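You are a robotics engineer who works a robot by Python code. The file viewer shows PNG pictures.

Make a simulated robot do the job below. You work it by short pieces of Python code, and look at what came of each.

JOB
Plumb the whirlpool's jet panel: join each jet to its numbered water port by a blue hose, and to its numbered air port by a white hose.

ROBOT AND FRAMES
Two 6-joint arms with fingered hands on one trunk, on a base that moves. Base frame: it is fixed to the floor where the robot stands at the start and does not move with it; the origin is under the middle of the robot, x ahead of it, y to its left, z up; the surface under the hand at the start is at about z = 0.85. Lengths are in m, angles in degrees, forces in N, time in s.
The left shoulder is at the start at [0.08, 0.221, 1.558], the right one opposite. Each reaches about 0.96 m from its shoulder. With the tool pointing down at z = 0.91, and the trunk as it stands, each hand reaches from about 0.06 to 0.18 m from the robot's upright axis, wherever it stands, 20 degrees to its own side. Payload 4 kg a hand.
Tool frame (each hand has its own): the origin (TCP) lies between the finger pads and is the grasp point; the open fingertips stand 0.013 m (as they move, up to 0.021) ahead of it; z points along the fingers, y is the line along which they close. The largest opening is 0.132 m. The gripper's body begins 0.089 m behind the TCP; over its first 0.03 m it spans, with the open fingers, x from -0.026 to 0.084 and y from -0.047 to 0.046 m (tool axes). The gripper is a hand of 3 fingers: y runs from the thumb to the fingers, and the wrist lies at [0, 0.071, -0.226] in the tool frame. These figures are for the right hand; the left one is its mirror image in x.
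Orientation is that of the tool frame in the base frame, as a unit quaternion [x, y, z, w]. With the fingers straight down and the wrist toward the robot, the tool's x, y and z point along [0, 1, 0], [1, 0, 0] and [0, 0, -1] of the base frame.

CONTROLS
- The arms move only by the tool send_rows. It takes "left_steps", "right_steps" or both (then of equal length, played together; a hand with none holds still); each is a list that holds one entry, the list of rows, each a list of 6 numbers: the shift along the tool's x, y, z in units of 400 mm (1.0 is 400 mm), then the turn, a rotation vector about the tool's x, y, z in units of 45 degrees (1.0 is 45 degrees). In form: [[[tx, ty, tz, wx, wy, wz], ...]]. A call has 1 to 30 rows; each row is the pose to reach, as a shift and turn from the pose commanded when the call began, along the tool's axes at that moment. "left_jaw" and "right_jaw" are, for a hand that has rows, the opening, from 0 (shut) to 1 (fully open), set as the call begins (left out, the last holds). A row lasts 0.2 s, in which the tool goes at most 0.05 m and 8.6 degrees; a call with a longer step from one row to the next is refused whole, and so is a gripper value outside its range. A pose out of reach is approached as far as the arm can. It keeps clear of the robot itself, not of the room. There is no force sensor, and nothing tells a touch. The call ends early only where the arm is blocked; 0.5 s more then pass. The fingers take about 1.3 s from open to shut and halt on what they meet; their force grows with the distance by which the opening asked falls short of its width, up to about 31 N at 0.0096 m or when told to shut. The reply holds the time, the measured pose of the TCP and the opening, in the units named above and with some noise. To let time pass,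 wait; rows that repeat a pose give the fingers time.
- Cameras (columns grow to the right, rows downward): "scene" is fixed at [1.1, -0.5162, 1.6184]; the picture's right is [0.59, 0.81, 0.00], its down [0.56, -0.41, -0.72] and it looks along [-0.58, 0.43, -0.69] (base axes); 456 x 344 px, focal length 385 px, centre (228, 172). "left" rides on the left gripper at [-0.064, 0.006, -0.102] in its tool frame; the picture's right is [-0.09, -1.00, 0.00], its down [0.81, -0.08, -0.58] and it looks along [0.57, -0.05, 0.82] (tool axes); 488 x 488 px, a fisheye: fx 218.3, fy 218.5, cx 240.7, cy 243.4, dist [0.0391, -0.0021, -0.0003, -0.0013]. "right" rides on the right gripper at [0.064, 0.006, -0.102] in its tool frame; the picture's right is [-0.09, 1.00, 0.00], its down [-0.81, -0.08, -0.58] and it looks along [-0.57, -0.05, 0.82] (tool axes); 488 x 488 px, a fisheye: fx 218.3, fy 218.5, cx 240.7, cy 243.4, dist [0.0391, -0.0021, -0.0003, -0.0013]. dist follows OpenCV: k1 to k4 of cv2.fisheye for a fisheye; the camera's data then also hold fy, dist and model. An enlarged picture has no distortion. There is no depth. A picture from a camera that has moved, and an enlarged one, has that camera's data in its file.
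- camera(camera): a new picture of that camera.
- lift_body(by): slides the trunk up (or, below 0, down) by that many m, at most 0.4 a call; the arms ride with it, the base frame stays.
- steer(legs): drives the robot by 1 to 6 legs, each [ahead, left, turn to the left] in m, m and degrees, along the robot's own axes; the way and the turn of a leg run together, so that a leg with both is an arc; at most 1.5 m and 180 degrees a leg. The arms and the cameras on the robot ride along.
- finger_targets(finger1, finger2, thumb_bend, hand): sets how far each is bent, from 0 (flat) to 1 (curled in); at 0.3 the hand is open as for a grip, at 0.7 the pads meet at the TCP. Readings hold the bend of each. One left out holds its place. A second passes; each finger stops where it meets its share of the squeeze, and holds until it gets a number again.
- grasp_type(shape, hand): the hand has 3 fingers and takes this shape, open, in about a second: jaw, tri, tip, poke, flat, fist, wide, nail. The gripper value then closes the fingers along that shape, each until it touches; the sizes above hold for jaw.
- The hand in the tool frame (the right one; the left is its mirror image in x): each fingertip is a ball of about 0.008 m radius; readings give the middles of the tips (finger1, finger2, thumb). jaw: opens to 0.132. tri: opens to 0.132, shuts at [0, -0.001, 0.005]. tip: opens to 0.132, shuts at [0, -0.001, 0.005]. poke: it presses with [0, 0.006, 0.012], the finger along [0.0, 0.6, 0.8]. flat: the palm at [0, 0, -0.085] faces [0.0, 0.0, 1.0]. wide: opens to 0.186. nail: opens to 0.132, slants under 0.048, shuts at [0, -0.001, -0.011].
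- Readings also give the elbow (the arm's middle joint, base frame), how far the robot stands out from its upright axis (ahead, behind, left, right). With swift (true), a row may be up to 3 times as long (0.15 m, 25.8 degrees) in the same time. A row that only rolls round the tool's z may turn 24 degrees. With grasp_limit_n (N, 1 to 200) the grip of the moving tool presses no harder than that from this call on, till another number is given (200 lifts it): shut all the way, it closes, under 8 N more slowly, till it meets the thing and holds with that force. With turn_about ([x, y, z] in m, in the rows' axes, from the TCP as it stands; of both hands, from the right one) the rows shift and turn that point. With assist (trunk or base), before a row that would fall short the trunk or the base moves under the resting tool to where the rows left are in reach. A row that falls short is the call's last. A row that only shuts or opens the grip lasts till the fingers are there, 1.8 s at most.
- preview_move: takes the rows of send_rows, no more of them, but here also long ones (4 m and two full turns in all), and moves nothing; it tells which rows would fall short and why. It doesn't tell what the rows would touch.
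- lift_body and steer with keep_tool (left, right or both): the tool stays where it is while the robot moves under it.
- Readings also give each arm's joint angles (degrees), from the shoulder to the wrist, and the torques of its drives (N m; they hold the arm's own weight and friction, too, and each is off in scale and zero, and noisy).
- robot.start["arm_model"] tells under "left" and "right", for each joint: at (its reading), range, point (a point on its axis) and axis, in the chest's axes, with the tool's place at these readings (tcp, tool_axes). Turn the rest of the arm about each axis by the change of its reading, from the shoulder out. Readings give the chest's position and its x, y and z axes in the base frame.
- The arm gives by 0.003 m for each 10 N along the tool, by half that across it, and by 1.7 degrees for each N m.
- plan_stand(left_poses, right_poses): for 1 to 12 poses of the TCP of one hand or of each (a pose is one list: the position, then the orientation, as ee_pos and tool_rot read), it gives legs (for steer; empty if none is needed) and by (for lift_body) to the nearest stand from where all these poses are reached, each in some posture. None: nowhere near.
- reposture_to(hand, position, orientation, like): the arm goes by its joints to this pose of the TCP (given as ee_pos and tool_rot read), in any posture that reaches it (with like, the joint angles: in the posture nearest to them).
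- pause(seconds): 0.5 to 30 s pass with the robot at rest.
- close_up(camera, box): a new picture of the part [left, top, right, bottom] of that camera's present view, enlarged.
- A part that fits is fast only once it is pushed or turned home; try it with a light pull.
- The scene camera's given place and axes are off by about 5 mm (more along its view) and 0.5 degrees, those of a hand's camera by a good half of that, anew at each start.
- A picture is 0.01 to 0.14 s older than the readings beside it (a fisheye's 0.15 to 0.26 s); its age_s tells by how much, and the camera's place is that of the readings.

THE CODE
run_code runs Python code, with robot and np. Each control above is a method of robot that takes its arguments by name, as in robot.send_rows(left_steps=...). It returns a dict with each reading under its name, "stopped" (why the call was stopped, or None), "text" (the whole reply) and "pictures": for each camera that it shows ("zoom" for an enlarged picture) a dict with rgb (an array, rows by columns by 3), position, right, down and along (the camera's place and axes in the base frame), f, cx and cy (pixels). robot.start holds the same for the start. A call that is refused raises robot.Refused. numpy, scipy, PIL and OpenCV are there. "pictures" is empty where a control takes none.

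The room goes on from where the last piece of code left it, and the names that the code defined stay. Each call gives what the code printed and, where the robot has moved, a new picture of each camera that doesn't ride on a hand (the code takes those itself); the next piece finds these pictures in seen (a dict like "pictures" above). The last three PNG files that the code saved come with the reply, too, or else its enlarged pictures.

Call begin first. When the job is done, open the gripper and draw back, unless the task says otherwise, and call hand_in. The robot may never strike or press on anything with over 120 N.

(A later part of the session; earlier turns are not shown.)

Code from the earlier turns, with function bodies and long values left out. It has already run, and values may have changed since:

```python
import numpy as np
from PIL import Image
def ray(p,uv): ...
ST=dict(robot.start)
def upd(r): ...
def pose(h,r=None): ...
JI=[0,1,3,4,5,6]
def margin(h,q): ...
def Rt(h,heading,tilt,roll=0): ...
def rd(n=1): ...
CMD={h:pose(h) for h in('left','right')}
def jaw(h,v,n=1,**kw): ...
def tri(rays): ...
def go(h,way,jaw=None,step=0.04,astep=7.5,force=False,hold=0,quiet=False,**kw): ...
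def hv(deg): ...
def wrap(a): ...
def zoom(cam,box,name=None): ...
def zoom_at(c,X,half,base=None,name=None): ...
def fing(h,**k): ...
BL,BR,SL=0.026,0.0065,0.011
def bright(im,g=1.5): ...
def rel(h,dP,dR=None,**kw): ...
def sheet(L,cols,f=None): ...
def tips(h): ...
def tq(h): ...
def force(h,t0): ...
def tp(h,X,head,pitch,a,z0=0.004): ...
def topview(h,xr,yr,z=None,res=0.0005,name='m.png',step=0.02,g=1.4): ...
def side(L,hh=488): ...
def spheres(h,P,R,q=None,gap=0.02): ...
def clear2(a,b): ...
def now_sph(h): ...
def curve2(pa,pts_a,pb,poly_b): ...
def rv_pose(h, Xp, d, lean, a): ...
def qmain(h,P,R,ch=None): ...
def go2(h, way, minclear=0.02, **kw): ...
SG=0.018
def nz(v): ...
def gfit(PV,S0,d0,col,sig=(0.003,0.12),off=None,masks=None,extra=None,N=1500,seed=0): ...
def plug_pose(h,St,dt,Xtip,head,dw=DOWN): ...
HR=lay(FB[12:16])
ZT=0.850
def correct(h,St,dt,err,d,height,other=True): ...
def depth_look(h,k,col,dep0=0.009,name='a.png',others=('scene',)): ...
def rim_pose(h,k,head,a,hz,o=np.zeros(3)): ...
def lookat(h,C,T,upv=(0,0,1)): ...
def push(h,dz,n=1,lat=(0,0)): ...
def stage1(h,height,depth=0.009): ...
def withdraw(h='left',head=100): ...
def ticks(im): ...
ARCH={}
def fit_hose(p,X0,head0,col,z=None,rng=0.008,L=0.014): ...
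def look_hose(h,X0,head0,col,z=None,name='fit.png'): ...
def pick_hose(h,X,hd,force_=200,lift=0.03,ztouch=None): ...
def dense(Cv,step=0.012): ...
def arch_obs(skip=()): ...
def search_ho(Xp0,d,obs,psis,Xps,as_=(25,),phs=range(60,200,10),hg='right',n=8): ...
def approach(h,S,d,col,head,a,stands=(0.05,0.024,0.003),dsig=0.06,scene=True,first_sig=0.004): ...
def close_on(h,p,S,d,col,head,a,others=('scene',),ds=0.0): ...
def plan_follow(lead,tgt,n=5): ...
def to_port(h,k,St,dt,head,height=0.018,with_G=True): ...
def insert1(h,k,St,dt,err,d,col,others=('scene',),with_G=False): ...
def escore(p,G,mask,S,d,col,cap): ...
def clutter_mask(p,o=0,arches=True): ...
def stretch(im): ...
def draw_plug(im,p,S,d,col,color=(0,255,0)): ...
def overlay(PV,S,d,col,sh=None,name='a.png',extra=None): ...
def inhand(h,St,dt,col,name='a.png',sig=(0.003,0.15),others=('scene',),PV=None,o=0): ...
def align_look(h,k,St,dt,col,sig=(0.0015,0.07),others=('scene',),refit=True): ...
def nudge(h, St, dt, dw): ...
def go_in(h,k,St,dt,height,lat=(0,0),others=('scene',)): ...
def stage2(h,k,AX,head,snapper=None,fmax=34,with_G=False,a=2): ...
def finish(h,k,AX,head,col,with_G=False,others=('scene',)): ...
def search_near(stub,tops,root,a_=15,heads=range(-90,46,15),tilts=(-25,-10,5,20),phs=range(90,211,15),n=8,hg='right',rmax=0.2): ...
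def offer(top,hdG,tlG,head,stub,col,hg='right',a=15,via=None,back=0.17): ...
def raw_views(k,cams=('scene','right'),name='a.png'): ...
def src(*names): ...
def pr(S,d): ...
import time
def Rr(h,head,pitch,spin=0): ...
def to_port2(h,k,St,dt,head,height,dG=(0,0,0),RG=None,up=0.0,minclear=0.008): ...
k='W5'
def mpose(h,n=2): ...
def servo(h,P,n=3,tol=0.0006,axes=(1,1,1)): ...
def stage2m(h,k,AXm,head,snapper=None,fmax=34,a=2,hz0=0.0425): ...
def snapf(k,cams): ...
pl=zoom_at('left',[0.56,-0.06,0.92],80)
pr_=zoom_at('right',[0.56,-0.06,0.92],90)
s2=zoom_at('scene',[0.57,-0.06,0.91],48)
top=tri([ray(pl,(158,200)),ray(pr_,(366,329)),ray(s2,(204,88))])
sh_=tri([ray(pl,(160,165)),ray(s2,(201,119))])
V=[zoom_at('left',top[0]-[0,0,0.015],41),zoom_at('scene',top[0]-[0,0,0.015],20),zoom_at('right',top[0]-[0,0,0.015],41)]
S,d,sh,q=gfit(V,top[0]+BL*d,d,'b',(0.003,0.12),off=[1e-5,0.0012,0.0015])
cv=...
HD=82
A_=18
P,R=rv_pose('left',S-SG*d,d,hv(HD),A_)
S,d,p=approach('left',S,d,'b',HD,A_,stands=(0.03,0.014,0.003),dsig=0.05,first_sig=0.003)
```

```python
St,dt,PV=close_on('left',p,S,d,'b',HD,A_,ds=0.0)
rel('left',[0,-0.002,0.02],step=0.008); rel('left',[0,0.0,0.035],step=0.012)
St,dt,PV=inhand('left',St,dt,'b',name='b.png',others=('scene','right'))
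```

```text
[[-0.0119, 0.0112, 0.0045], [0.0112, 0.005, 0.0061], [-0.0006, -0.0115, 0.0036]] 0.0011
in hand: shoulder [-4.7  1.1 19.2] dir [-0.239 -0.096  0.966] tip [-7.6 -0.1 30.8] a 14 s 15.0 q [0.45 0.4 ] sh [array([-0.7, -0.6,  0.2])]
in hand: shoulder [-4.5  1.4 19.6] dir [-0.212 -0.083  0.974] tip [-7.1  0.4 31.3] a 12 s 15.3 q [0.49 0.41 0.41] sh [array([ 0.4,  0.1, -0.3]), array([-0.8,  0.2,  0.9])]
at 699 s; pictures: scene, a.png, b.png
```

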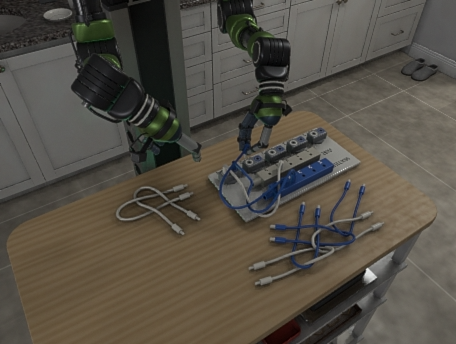

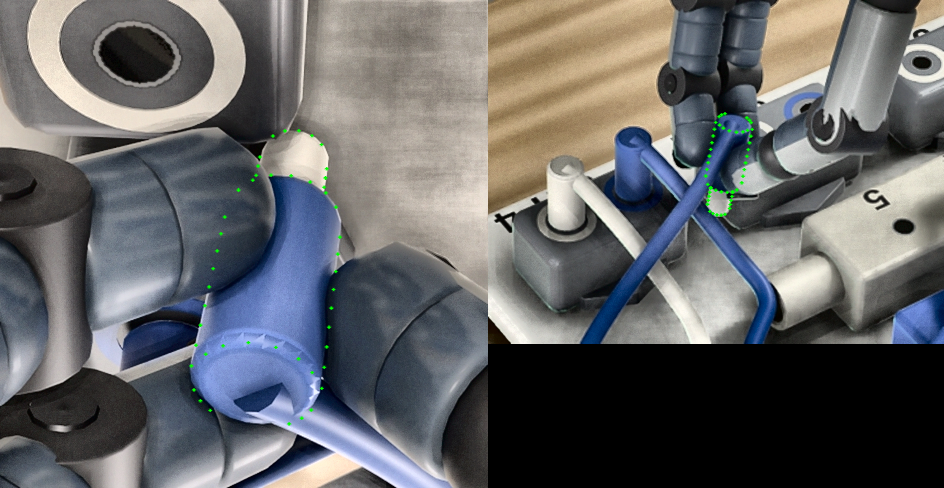

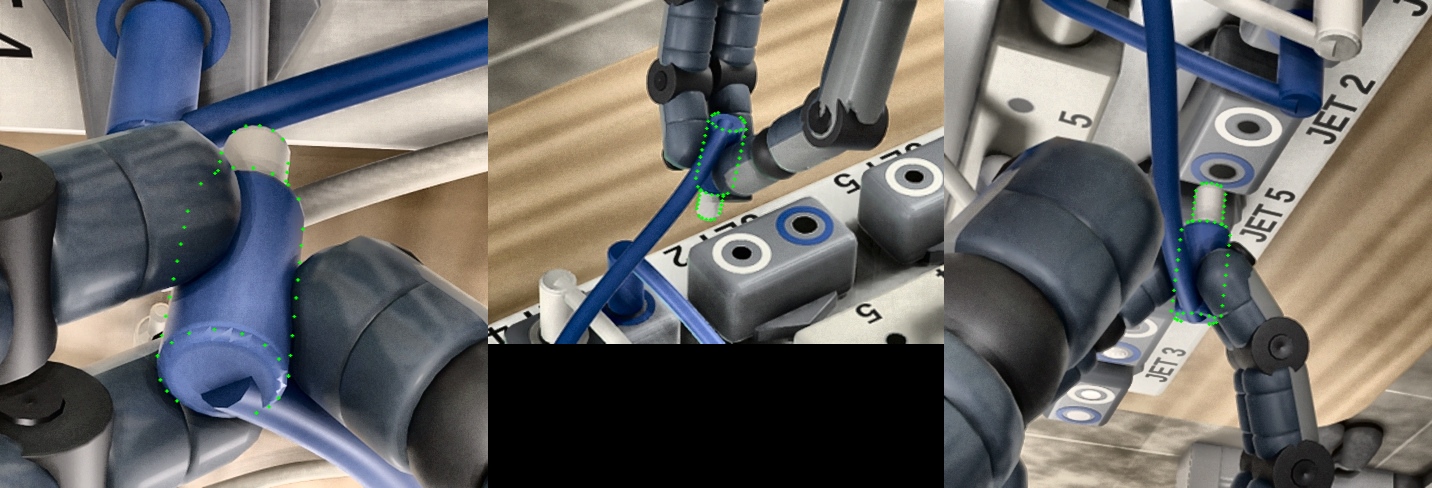

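```python
k='J5w'; HD=104
tg=plug_pose('left',St,dt,HR[k]+[0,0,0.045],HD)
go2('left',[tg],step=0.015,astep=4)
go2('right',(np.array([0.49,-0.075,1.0]),Rt('right',-80,-30)),step=0.03,jaw=0.8)
St,dt,PV=inhand('left',St,dt,'b',name='b.png',others=('scene','right'),sig=(0.002,0.1))
go2('left',plug_pose('left',St,dt,HR[k]+[0.001,0.001,0.016],HD),step=0.012,astep=4,quiet=True)
St,dt,err,d=align_look('left',k,St,dt,'b',others=('scene','right'))
```

```text
left at [0.5129 0.0874 0.9704] err mm [ 0.  -2.4 -0.1] ang 0.1 gap 0.0011 q [ -15.    1.  107.   -8.  -72. -147.]
check right rows 6 bad 3 margin 0 maxstep 5 q [ -4.  -1. 110.  29. -69. 172.]
Traceback (most recent call last):
  File "code145", line 5, in <module>
    go2('right',(np.array([0.49,-0.075,1.0]),Rt('right',-80,-30)),step=0.03,jaw=0.8)
    ~~~^^^^^^^^^^^^^^^^^^^^^^^^^^^^^^^^^^^^^^^^^^^^^^^^^^^^^^^^^^^^^^^^^^^^^^^^^^^^^
  File "code59", line 9, in go2
    return go(h,way,**kw)
  File "code15", line 8, in go
    check(h,rows); raise RuntimeError('path not feasible')
                   ^^^^^^^^^^^^^^^^^^^^^^^^^^^^^^^^^^^^^^^
RuntimeError: path not feasible
at 702 s; pictures: scene
```

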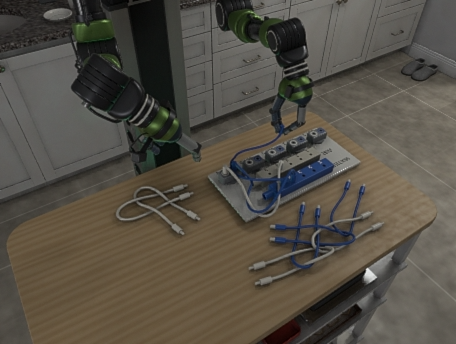

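```python
go2('right',(np.array([0.525,-0.065,1.0]),Rt('right',-68,-30)),step=0.03,jaw=0.9)
St,dt,PV=inhand('left',St,dt,'b',name='b.png',others=('scene','right'),sig=(0.002,0.1))
go2('left',plug_pose('left',St,dt,HR[k]+[0.001,0.002,0.016],HD),step=0.012,astep=4,quiet=True)
St,dt,err,d=align_look('left',k,St,dt,'b',others=('scene','right'))
```

```text
check right rows 7 bad 6 margin 0 maxstep 4 q [ -4.   7.  99.  36. -74. 172.]
Traceback (most recent call last):
  File "code146", line 2, in <module>
    go2('right',(np.array([0.525,-0.065,1.0]),Rt('right',-68,-30)),step=0.03,jaw=0.9)
    ~~~^^^^^^^^^^^^^^^^^^^^^^^^^^^^^^^^^^^^^^^^^^^^^^^^^^^^^^^^^^^^^^^^^^^^^^^^^^^^^^
  File "code59", line 9, in go2
    return go(h,way,**kw)
  File "code15", line 8, in go
    check(h,rows); raise RuntimeError('path not feasible')
                   ^^^^^^^^^^^^^^^^^^^^^^^^^^^^^^^^^^^^^^^
RuntimeError: path not feasible
at 702 s; pictures: none, as the robot has not moved
```

```python
def side_view(k,zmin=0.99,h='right',dmin=0.11,dmax=0.17,prefer=-90):
    o='left' if h=='right' else 'right'; so=now_sph(o); out=[]; X=HR[k]+[0,0,0.008]
    for az in range(-130,-20,10):
      for dist in np.arange(dmin,dmax+1e-6,0.03):
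        for hd in range(-90,10,10):
          for tl in (-20,-35,-50):
            P=np.r_[(HR[k]+dist*hv(az))[:2],zmin]; R=Rt(h,hd,tl)
            C=P+R@[0.064,0.006,-0.102]; v=R.T@nz(X-C); 
            al=np.array([-0.57,-0.05,0.82]); ang=np.degrees(np.arccos(v@al))
            if ang>45: continue
            # line of sight must pass clear of the open fingers
            sg=spheres(h,P,R,None,0.13); t=np.clip((sg[0][:27]-C)@nz(X-C),0,None); dd=np.linalg.norm(sg[0][:27]-C-t[:,None]*nz(X-C),axis=1)-sg[1][:27]
            vis=(dd/np.maximum(t,0.01)).min()
            if vis<0.12 or (sg[0][:,2]-sg[1]).min()<zmin-0.035: continue
            if clear2(sg,so)<0.035: continue
            q=qmain(h,P,R)
            if q is None or margin(h,q)<6 or q[6]*ST[h+'_joint angles'][6]<0: continue
            caz=np.degrees(np.arctan2(*(C-X)[1::-1])); el=np.degrees(np.arcsin((C-X)[2]/np.linalg.norm(C-X)))
            out.append((np.linalg.norm(C-X)+0.002*el+0.0005*abs(wrap(caz-prefer))+0.0005*ang,P,hd,tl,round(caz),round(el),round(ang)))
    out.sort(key=lambda o:o[0]); print(out[0]); return out[0][1],Rt(h,out[0][2],out[0][3])
t_=time.time(); VP=side_view(k); print(time.time()-t_)
go2('right',VP,step=0.03,jaw=1.0)
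St,dt,PV=inhand('left',St,dt,'b',name='b.png',others=('scene','right'),sig=(0.002,0.1))
go2('left',plug_pose('left',St,dt,HR[k]+[0.001,0.002,0.016],HD),step=0.012,astep=4,quiet=True)
St,dt,err,d=align_look('left',k,St,dt,'b',others=('scene','right'))
```

```text
(np.float64(0.31059944284190893), array([ 0.4908, -0.019 ,  0.99  ]), -50, -50, -75, 27, 30)
1.9106345176696777
right at [ 0.4896 -0.0173  0.9918] err mm [-1.2  1.7  1.8] ang 0.3 gap 0.1313 q [ -3.  13.  82.  59. -83. 162.]
in hand: shoulder [-3.6  2.6 19.3] dir [-0.143  0.006  0.99 ] tip [-5.3  2.7 31.1] a 8 s 14.7 q [0.47 0.32 0.23] sh [array([-0.7, -0.8,  0.1]), array([-1.1, -0.7,  0.9])]
in hand: shoulder [-3.5  3.1 19.5] dir [-0.147  0.029  0.989] tip [-5.3  3.5 31.3] a 8 s 15.0 q [0.42 0.36 0.33] sh [array([-0.4, -1.9, -0.8]), array([-2.3, -1.7,  0.1])]
offset [1.8 0.8 2. ] ['A2', 'J1w', 'J1a', 'J5w'] own hole [1.8 0.7 2. ] | tip - hole mm [ 0.2  0.6 16.9] tilt [-1.3 -0.5]
at 706 s; pictures: scene, b.png, a.png
```

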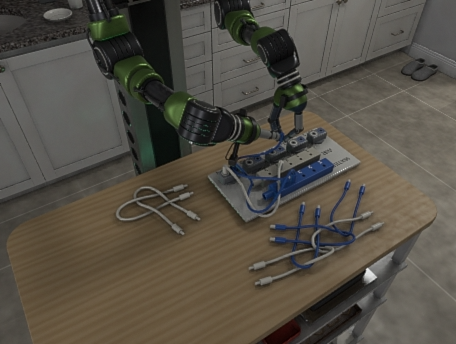

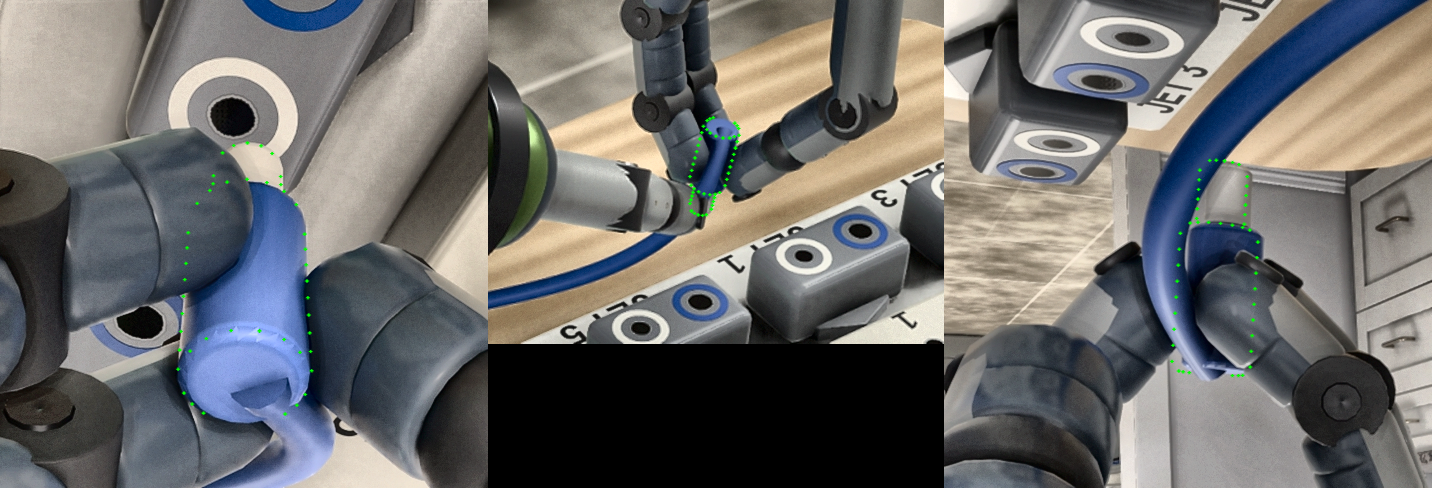

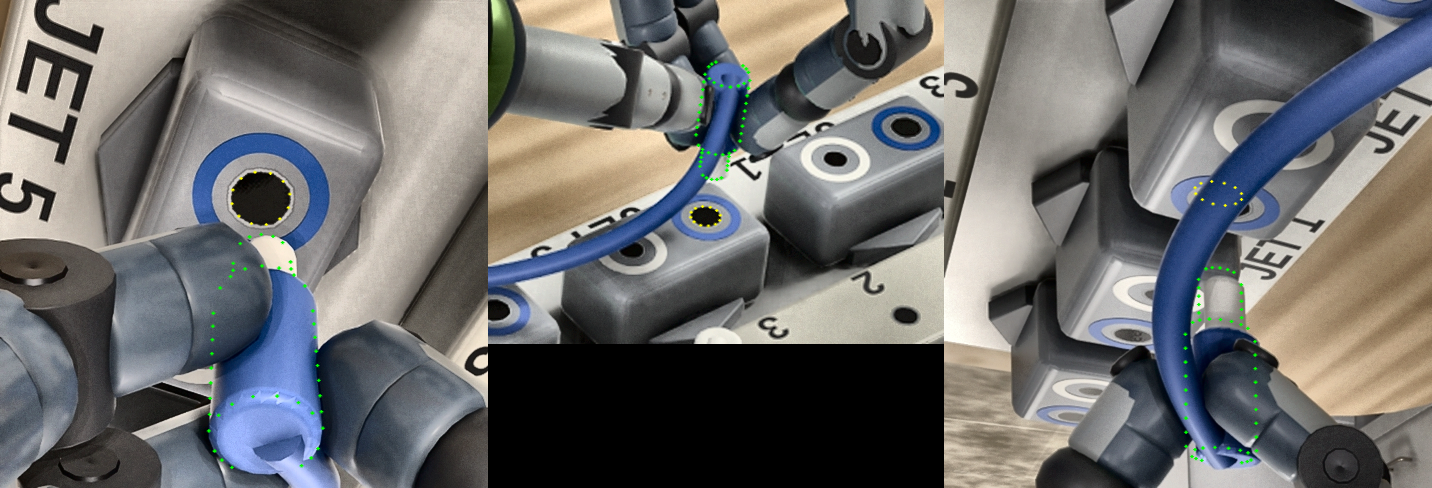

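```python
correct('left',St,dt,err,d,0.004,other=False)
St,dt,err,d=align_look('left',k,St,dt,'b',others=('scene','right'))
Image.fromarray(side([stretch(bright(zoom_at(c,HR[k]+[0,0,0.008],41 if c!='scene' else 14)['rgb'],1.3)) for c in ('left','scene','right')])).save('b.png')
```

```text
in hand: shoulder [-3.7  3.3 19.4] dir [-0.151  0.034  0.988] tip [-5.6  3.8 31.2] a 9 s 14.9 q [0.43 0.28 0.35] sh [array([-0.5, -1.4, -0.4]), array([-2. , -1.4,  1.2])]
offset [ 2.3 -0.   0.3] ['J1a'] own hole None | tip - hole mm [-0.9 -0.3  3.7] tilt [-0.1  0.3]
at 707 s; pictures: scene, a.png, b.png
```

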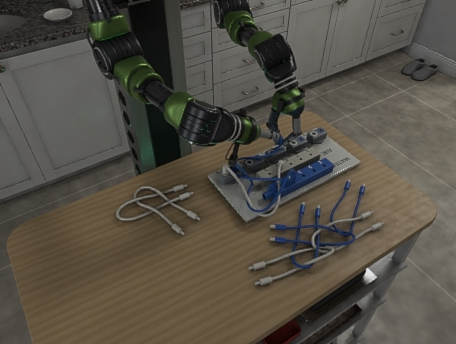

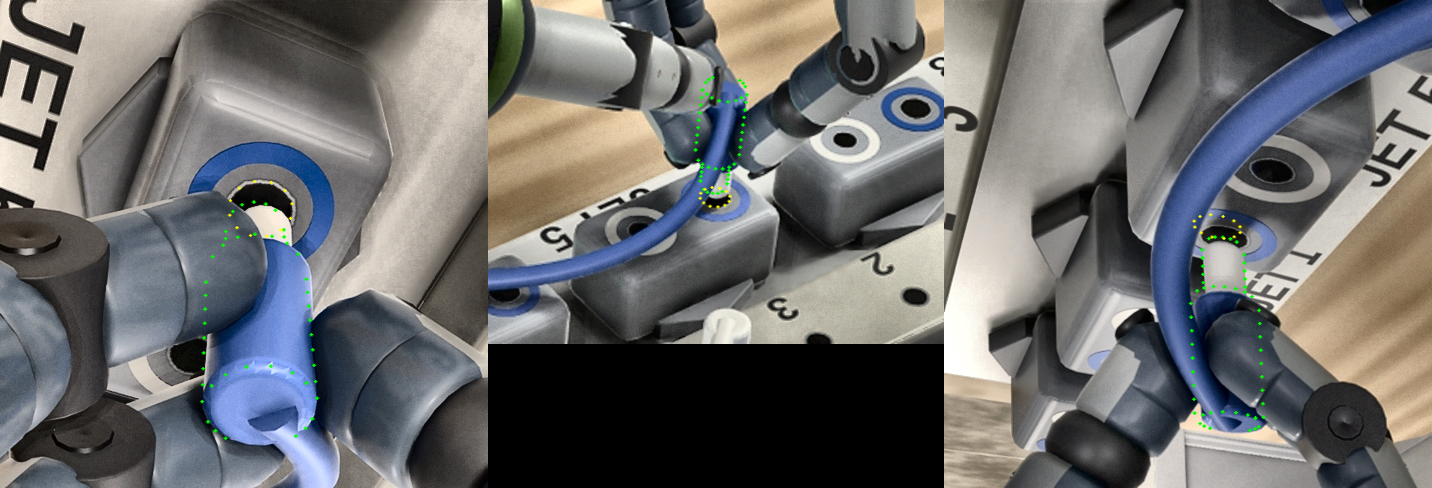

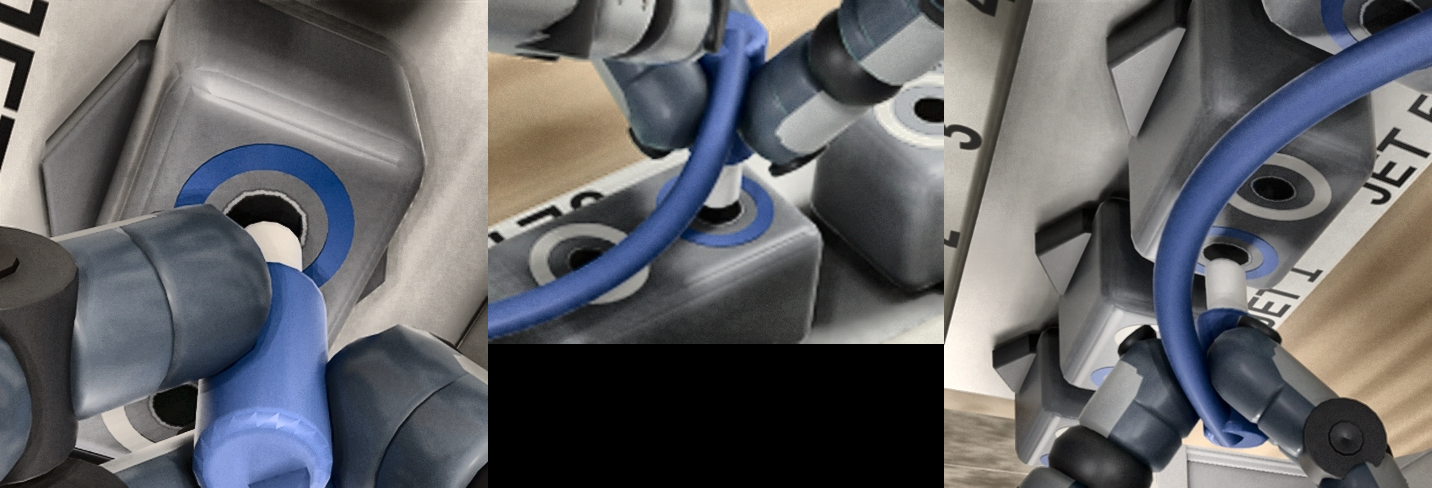

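```python
def go_in2(h,k,St,dt,height,lat=(0,0),others=('scene',),depth=0.009):
    if lat[0] or lat[1]: push(h,0,1,lat)
    log=stage1(h,height,depth)
    P,R=mpose(h); AXm=P+R@(St+0.004*dt)
    Image.fromarray(side([stretch(bright(zoom_at(c,HR[k]+[0,0,0.010],44 if c!='scene' else 18)['rgb'],1.3)) for c in(h,)+tuple(others)])).save('b.png')
    print('axis (measured)',np.round((AXm-HR[k])*1000,1)); return AXm
AXm=go_in2('left',k,St,dt,0.004,lat=(0.0003,0),others=('scene','right'))
```

```text
stage1 (cmd, meas, F) [(1.5, 0.2, 2.0), (4.0, 3.4, 5.1), (6.5, 5.2, 5.8), (9.0, 5.4, 7.5)]
axis (measured) [-0.5 -0.   1.7]
at 712 s; pictures: scene, b.png
```

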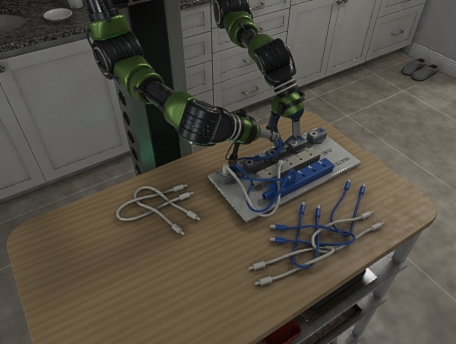

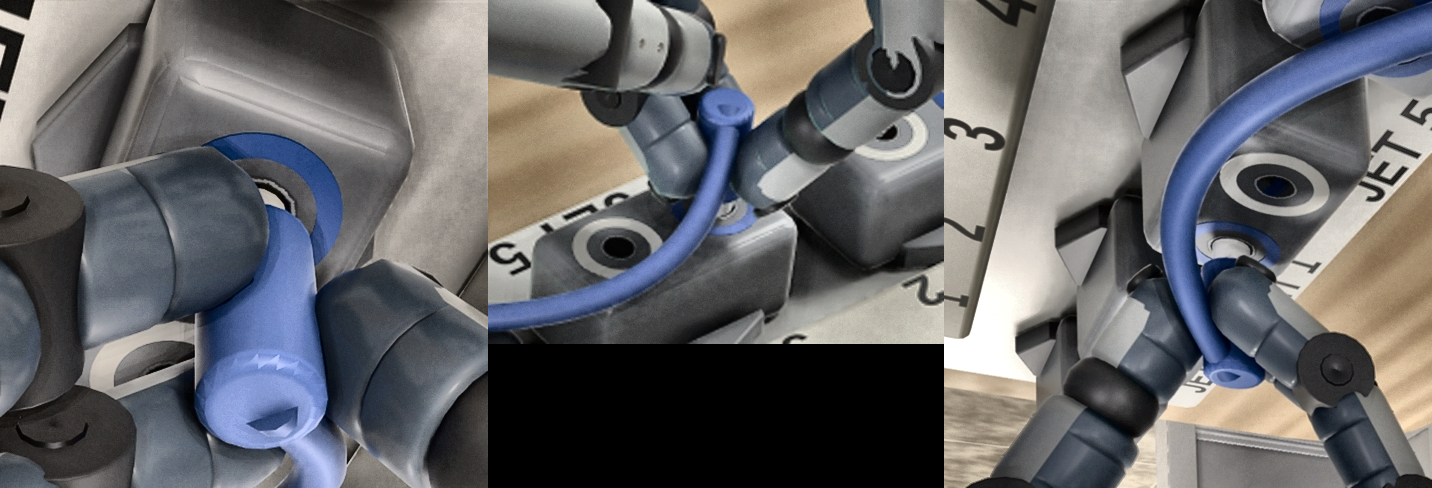

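```python
def finish2(h,k,AXm,head,col,cams=('scene','right'),lift=0.035):
    sn=snapf(k,cams)
    o=np.clip((AXm-HR[k])*0.6+[0.0003,0.0001,0],-0.0015,0.0015)
    L=stage2m(h,k,HR[k]+o,head,sn); Image.fromarray(sheet(L+[sn()],2 if len(cams)>1 else 3,0.7)).save('b.png')
    P,R=CMD[h]; go2(h,[(P+[0,0,lift],R),(P+0.035*hv(head)+[0,0,lift+0.005],R)],step=0.015,minclear=0.0,quiet=True); rd()
    return depth_look(h,k,col,dep0=0.0115)
S,d,PV=finish2('left',k,AXm,HD,'b')
```

```text
servo [-0.4 -0.3 -0. ]
tips y [ 0.0088  0.0081 -0.006 ]
stage2 (cmd, tips above face, F) [(8.5, 35.8, 6.4), (11.0, 36.9, 8.7), (13.5, 35.9, 13.9), (16.0, 34.4, 18.6), (18.5, 34.9, 24.2), (21.0, 33.8, 29.5), (23.5, 33.5, 32.1), (26.0, 33.2, 36.8)] xy [ 3.3 -1.1]
J5w shoulder above face 4.6 mm tilt [-2.3  0.4] [0.54 0.45] ['A2', 'J1w', 'J1a']
at 729 s; pictures: scene, b.png, a.png
```

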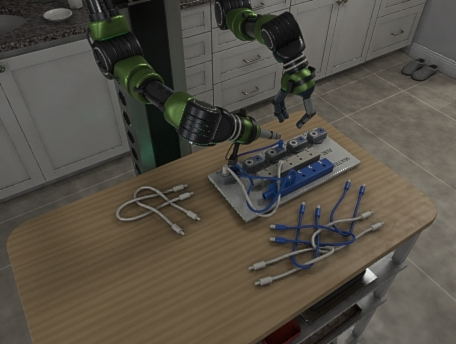

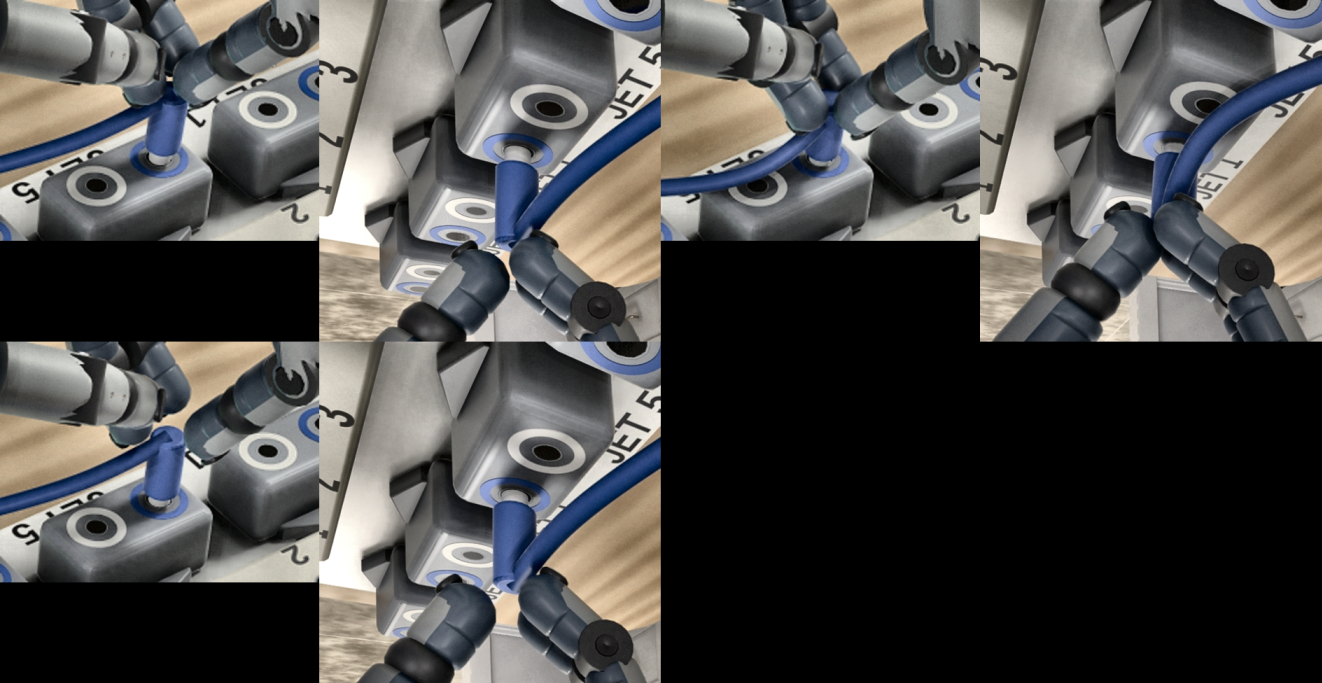

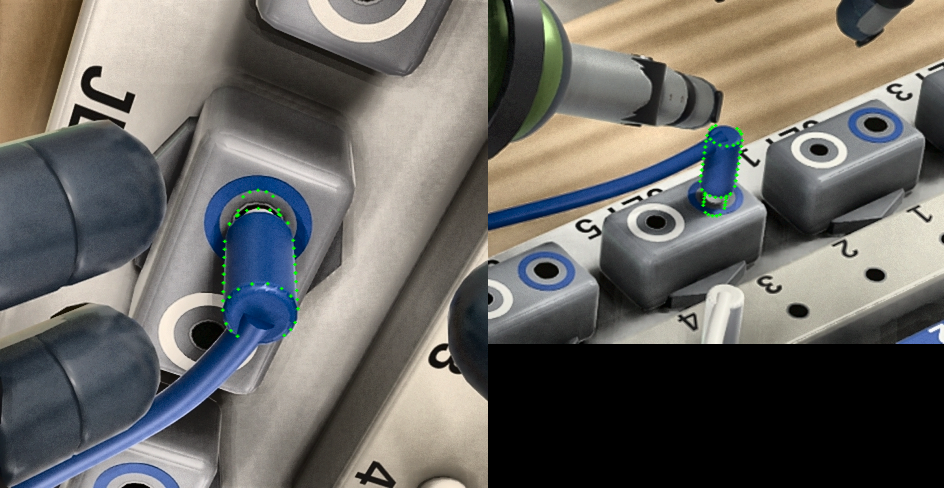

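```python
def press(h,k,o,head,hz0=0.0425,fmax=32,snapper=None,a=2):
    # fingertips closed to a ring above the plug; press down, holding the measured xy on the axis
    P,R=rim_pose(h,k,head,a,hz0,np.asarray(o)*[1,1,0]); 
    fing(h,finger1=0.705,finger2=0.705,thumb_bend=0.72)
    L=[snapper()] if snapper else []
    z0=pose(h)[0][2]; hz1=hz0+z0-P[2]; t0=tq(h); log=[]; push(h,0.005,2); c=0.005; F=0; n=0; lat=np.zeros(2)
    wig=[(-0.0015,0),(0,0.0015),(0.0015,0),(0,-0.0015)]
    while True:
        e=(P-pose(h)[0])[:2]; w=np.zeros(2)
        if F>19: w=np.array(wig[n%4]); n+=1
        dz=0.0025 if F<19 else (0.0012 if F<fmax-4 else 0.0)
        st=np.clip(0.8*(e+w),-0.003,0.003); lat+=st
        push(h,dz,1,st); c+=dz
        F=float(force(h,t0)[2]); hz=hz1-(z0-pose(h)[0][2]); log.append((round(hz*1000,1),round(F),*np.round((pose(h)[0]-P)[:2]*1000,1).tolist()))
        if hz<0.0312 and F>20 or F>fmax+4 or c>0.031 or hz<0.0275 or n>8: break
    print('press (tips above face, F, x, y)',[tuple(map(float,l)) for l in log])
    if snapper: L.append(snapper())
    push(h,-(c-0.002),4,-lat); fing(h,finger1=0.60,finger2=0.60,thumb_bend=0.60)
    return L
def to_rim(h,k,o,head,hz0=0.0425,a=2,lag=0):
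    P,R=rim_pose(h,k,head,a,hz0,np.asarray(o)*[1,1,0])
    go(h,(P+lag,R),quiet=True,step=0.008,astep=4); print('servo',np.round(servo(h,P),1))
def leave(h,k,head,col,lift=0.035):
    P,R=CMD[h]; go2(h,[(P+[0,0,lift],R),(P+0.035*hv(head)+[0,0,lift+0.005],R)],step=0.015,minclear=0.0,quiet=True); rd()
    return depth_look(h,k,col,dep0=0.0115)
def repress(h,k,head,col,o=(0,0,0),cams=('scene','right')):
    P,R=rim_pose(h,k,head,2,0.065); go2(h,(P,R),step=0.015,minclear=0.0,quiet=True); to_rim(h,k,o,head)
    sn=snapf(k,cams); L=press(h,k,o,head,snapper=sn); Image.fromarray(sheet(L+[sn()],2 if len(cams)>1 else 3,0.7)).save('b.png')
    return leave(h,k,head,col)
def finish2(h,k,AXm,head,col,cams=('scene','right'),lift=0.035):
    sn=snapf(k,cams); o=np.clip((AXm-HR[k])*0.6,-0.0015,0.0015)
    push(h,-0.003); jaw(h,0.016/0.132)
    P,R=CMD[h]; go(h,(P+[0,0,0.012],R),quiet=True,step=0.008)
    to_rim(h,k,o,head,lag=(P-pose(h)[0])*[0.7,0.7,0])
    L=press(h,k,o,head,snapper=sn); Image.fromarray(sheet(L+[sn()],2 if len(cams)>1 else 3,0.7)).save('b.png')
    return leave(h,k,head,col,lift)
S,d,PV=repress('left',k,HD,'b',o=(0,0,0))
```

```text
servo [ 2.4 -1.   0.2]
press (tips above face, F, x, y) [(36.3, 5.0, 2.1, -0.1), (35.9, 9.0, 2.3, 0.1), (35.8, 11.0, 1.8, -0.1), (32.2, 10.0, -0.3, -0.9), (31.7, 13.0, -1.3, -0.4), (31.5, 19.0, -1.0, 0.3), (29.9, 24.0, -1.2, -0.7)]
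J5w shoulder above face 0.2 mm tilt [-0.8  1.3] [0.47 0.38] ['A2', 'J1w', 'J1a']
at 744 s; pictures: scene, b.png, a.png
```

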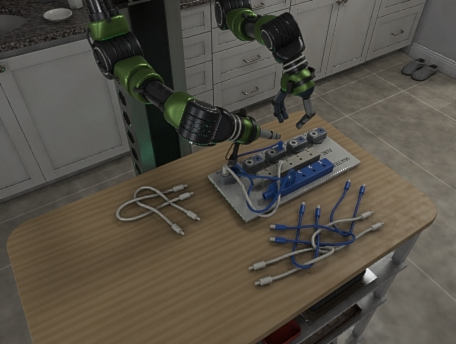

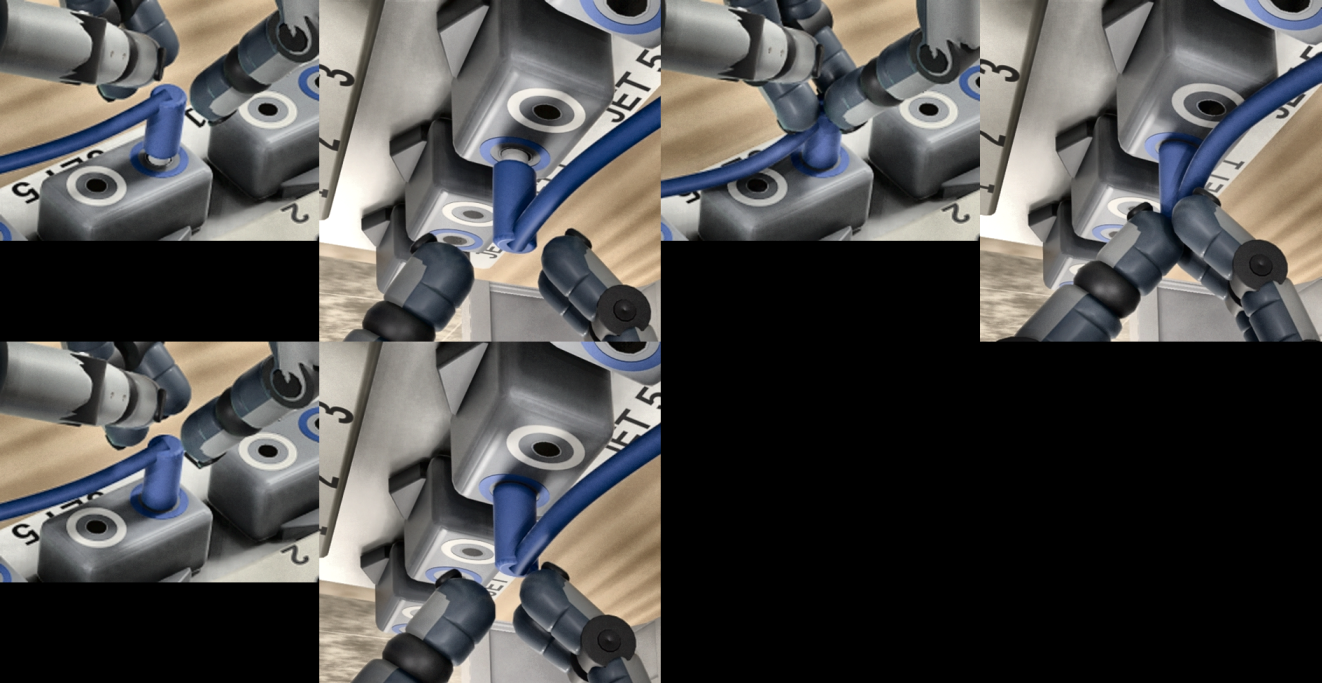

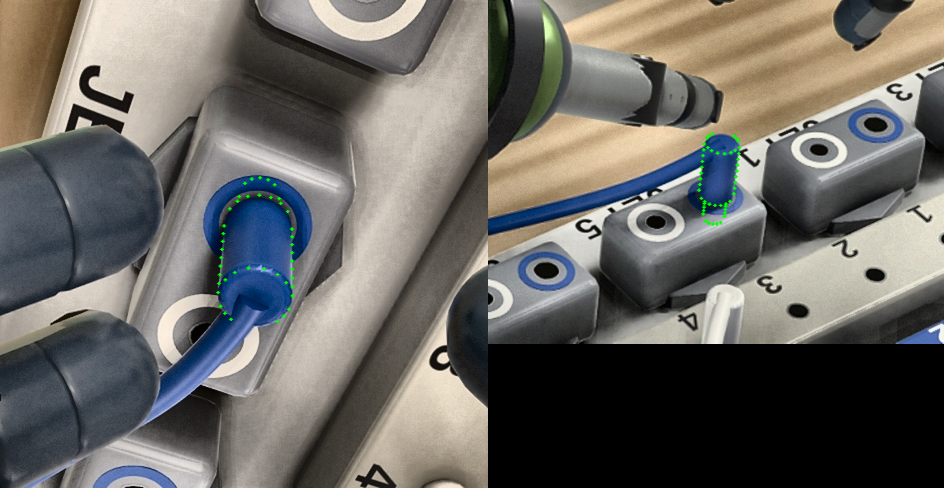

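```python
P,R=CMD['right']; go2('right',[(P+[0,-0.04,0.05],R),(np.array([0.47,-0.27,1.04]),Rt('right',-50,-5))],step=0.03,jaw=1.0)
go2('left',(np.array([0.55,0.03,1.06]),Rt('left',100,-5)),step=0.03,jaw=1.0)
p1=topview('left',(0.42,0.72),(-0.17,0.17),z=0.8935,res=0.0005,name='m.png')
p2=topview('right',(0.35,0.63),(-0.42,-0.16),res=0.0004,name='a.png')
s1=zoom('scene',[205,130,320,217]); s2=zoom('scene',[110,175,210,250]); Image.fromarray(side([ticks(bright(s['rgb'],1.5)) for s in(s1,s2)],344)).save('c.png')
```

```text
right at [ 0.4702 -0.2691  1.0435] err mm [0.2 0.9 3.5] ang 0.5 gap 0.1313 q [ 17.   2. 119.  36. -98. 137.]
left at [0.5476 0.0268 1.0592] err mm [-2.4 -3.2 -0.8] ang 0.3 gap 0.132 q [ -25.   13.  108.  -19.  -84. -147.]
at 748 s; pictures: scene, m.png, a.png, c.png
```

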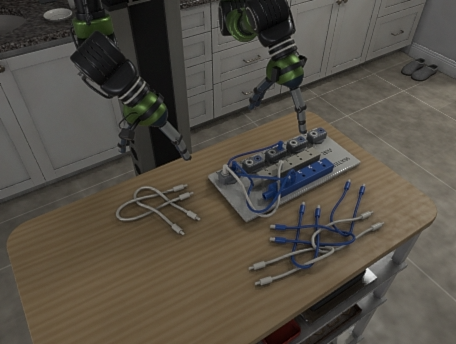

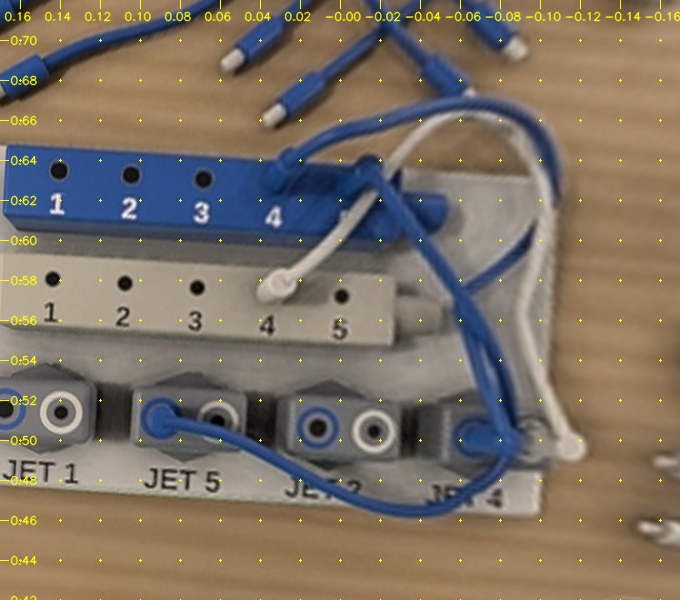

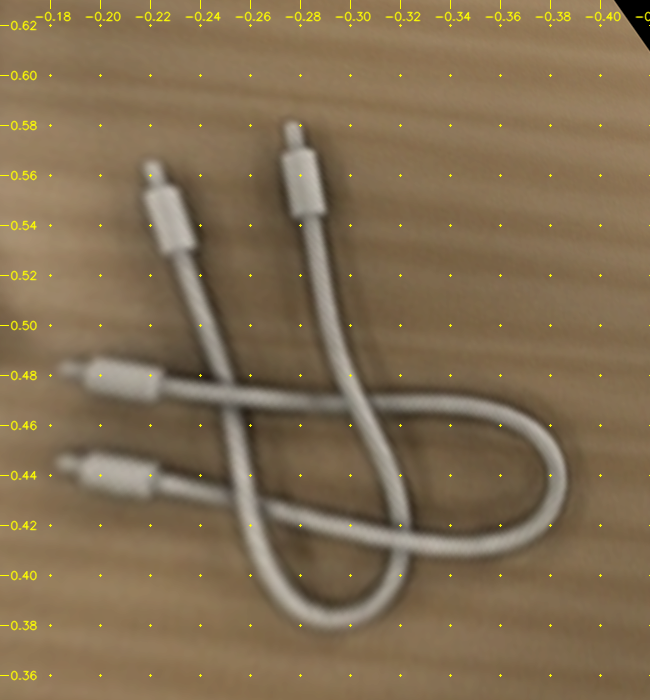

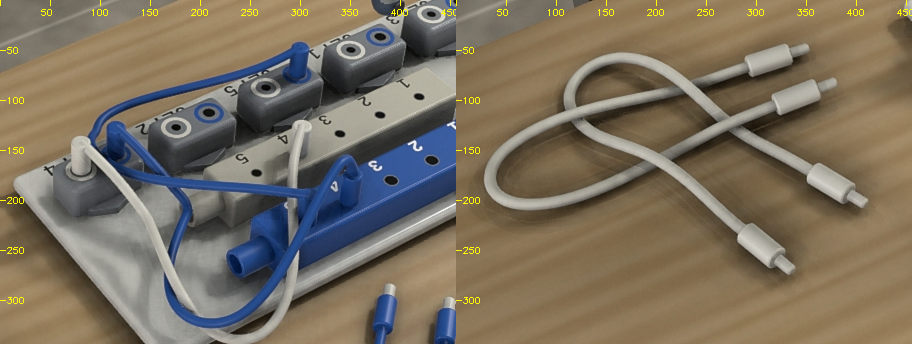

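```python
ARCH['W5']=np.array([HR['W5']+[0,0,0.026],[0.56,-0.05,0.925],[0.50,-0.08,0.915],[0.47,-0.05,0.91],[0.48,0.01,0.91],HR['J5w']+[0,0,0.026],HR['J5w']])
go2('left',tp('left',[0.60,0.28,1.05],112,90,35),step=0.04,jaw=0.3)
X=np.array([0.469,-0.340,ZT+0.004])
for hd in (-90,-85,-80,-75):
    P,R=tp('right',X+[0,0,.006],hd,0,90); q=qmain('right',P,R); print(hd,None if q is None else (np.round(q[JI]),margin('right',q)))
go2('right',tp('right',X+[0,0,.07],-80,0,80),jaw=0.25)
X,hd=look_hose('right',X,-90,'w')
```

```text
left at [0.597  0.2827 1.0531] err mm [-2.1  0.6 -0.2] ang 0.4 gap 0.0384 q [  21.   10.  104.   28.  -70. -165.]
-90 (array([ 20.,  -6.,  96.,  16., -53., 154.]), np.float64(17.65111349733911))
-85 (array([ 21.,  -6.,  96.,  20., -55., 147.]), np.float64(24.623040972914055))
-80 (array([ 22.,  -5.,  95.,  24., -57., 141.]), np.float64(31.19726628885195))
-75 (array([ 23.,  -5.,  95.,  27., -60., 135.]), np.float64(37.366673588730634))
right at [ 0.4679 -0.3368  0.9308] err mm [-1.   2.5  2.9] ang 0.3 gap 0.039 q [ 16.  -9. 110.  11. -62. 148.]
hose [ 0.467  -0.3398  0.8535] heading -95.0 score 1.57
at 753 s; pictures: scene, fit.png
```

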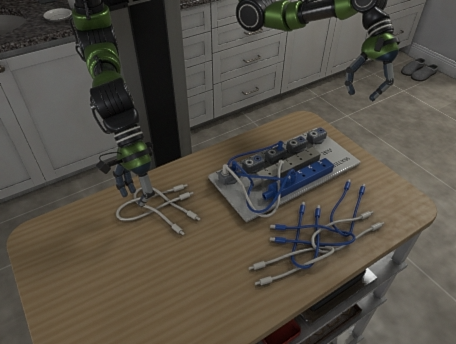

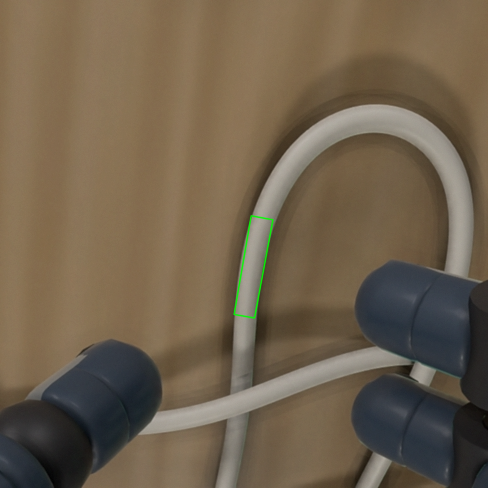

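```python
pick_hose('right',X,-93,force_=15,lift=0.02)
L=[]
for dP in ([0.01,-0.03,0.02],[0.02,-0.04,0.03],[0.02,-0.03,0.04]):
    rel('right',dP,step=0.012); L.append(bright(zoom('scene',[60,150,220,271])['rgb'],1.4))
print(ST['right_fingertips'])
Image.fromarray(side(L,344)).save('c.png')
```

```text
touch after 4 steps, lag 0.0021 tips z [0.8589 0.8587 0.8599]
closed [ 0.0069  0.006  -0.0097]
lifted [ 0.0069  0.006  -0.0097]
[[0.0127, 0.0069, 0.0064], [-0.0117, 0.0051, 0.0047], [-0.0001, -0.0087, 0.0051]]
at 767 s; pictures: scene, c.png
```

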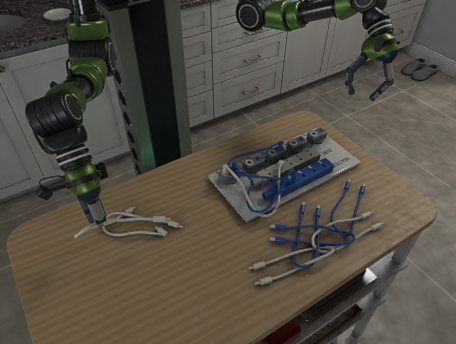

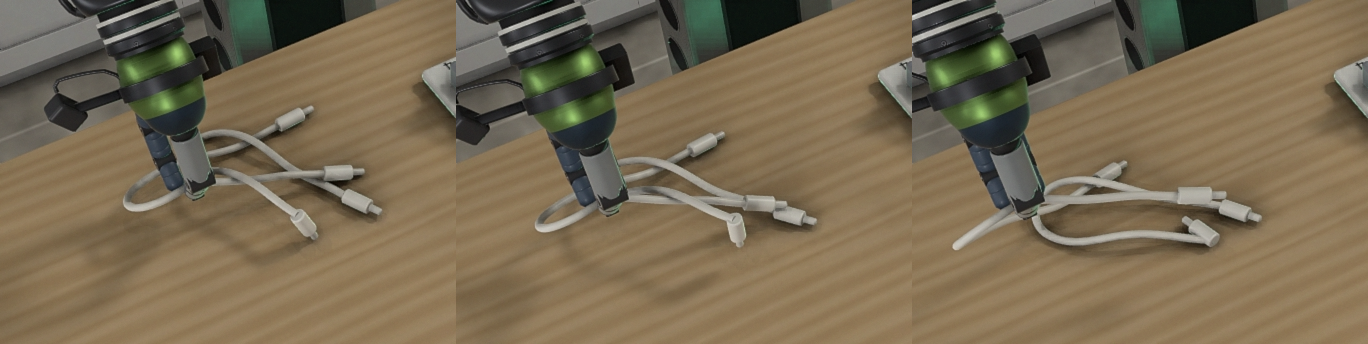

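```python
L=[]
for dP in ([0.03,0.0,0.04],[0.02,0.01,0.04],[0.0,0.02,0.05]):
    rel('right',dP,step=0.012); L.append(bright(zoom('scene',[40,130,220,266])['rgb'],1.4))
print(ST['right_fingertips'],pose('right')[0])
Image.fromarray(side(L,344)).save('c.png')
```

```text
[[0.0127, 0.0069, 0.0064], [-0.0117, 0.0051, 0.0047], [-0.0001, -0.0087, 0.0051]] [ 0.5654 -0.4103  1.1028]
at 773 s; pictures: scene, c.png
```

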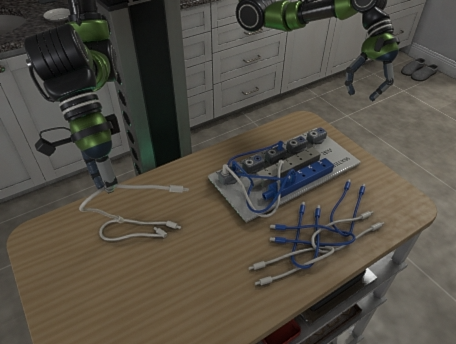

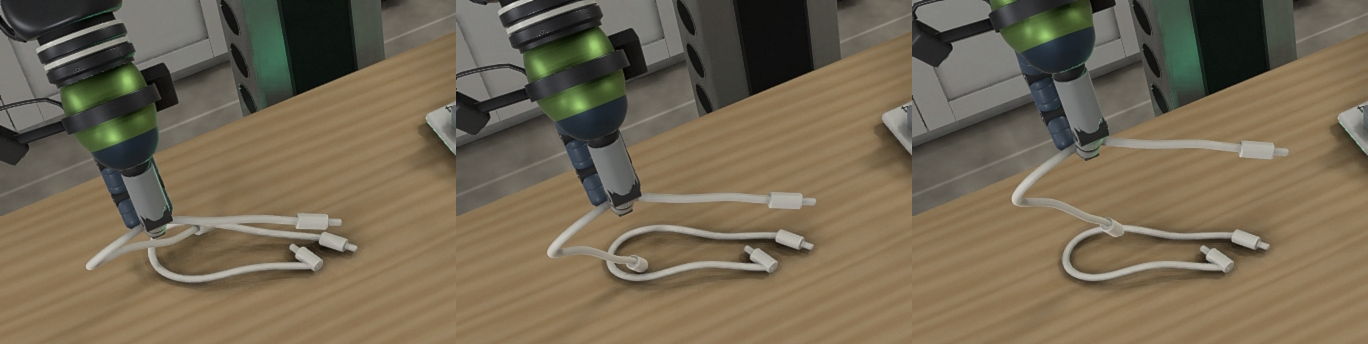

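```python
go2('right',[(np.array([0.58,-0.36,1.22]),Rt('right',-60,10)),(np.array([0.58,-0.20,1.24]),Rt('right',-10,30)),(np.array([0.56,0.0,1.22]),Rt('right',38,50)),(np.array([0.56,0.04,1.17]),Rt('right',38,50))],step=0.025,astep=6)
upd(robot.pause(seconds=1.5))
s2=zoom_at('scene',[0.57,0.04,1.09],70); pl=zoom_at('left',[0.62,0.09,1.05],90)
Image.fromarray(side([ticks(bright(s2['rgb'],1.5)),ticks(bright(pl['rgb'],1.3))])).save('a.png')
```

```text
right at [0.5598 0.039  1.1698] err mm [-0.2 -1.  -0.2] ang 0.3 gap 0.0001 q [-14.  10. 118.  56. -94.  69.]
at 782 s; pictures: scene, a.png
```

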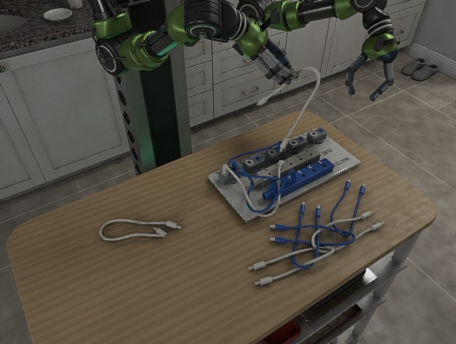

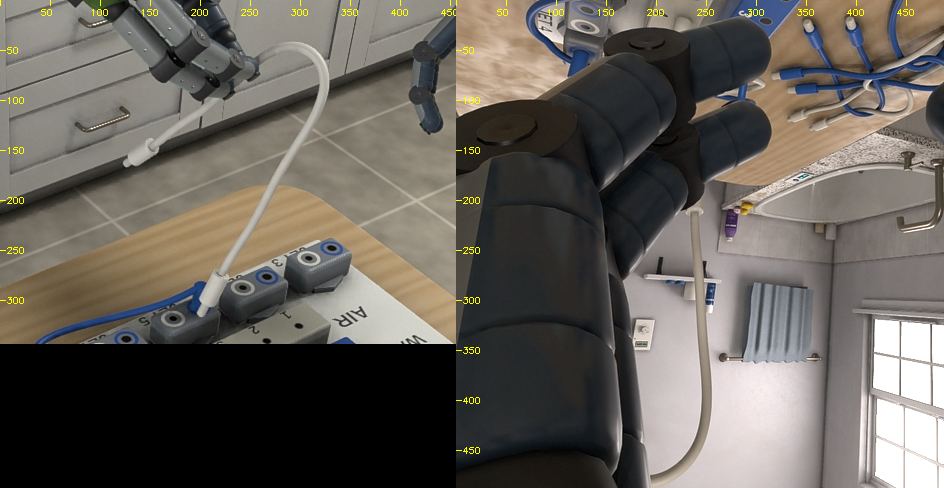

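```python
L=[bright(zoom_at('scene',[0.57,0.04,1.09],70)['rgb'],1.4)]
for Rg in (Rr('right',35,25,45),Rr('right',35,20,0)):
    go2('right',(np.array([0.56,0.0,1.19]),Rg),step=0.025,astep=6); upd(robot.pause(seconds=1.5))
    L.append(bright(zoom_at('scene',[0.57,0.0,1.12],80)['rgb'],1.4))
Image.fromarray(side(L,344)).save('a.png')
```

```text
right at [ 0.5577 -0.0014  1.1907] err mm [-2.3 -1.4  0.7] ang 0.4 gap 0.0001 q [ -12.    6.  125.   40. -106.   26.]
right at [ 0.559  -0.0001  1.192 ] err mm [-1.  -0.1  2. ] ang 0.6 gap 0.0001 q [ -19.    4.  129.    8. -103.  -12.]
at 789 s; pictures: scene, a.png
```

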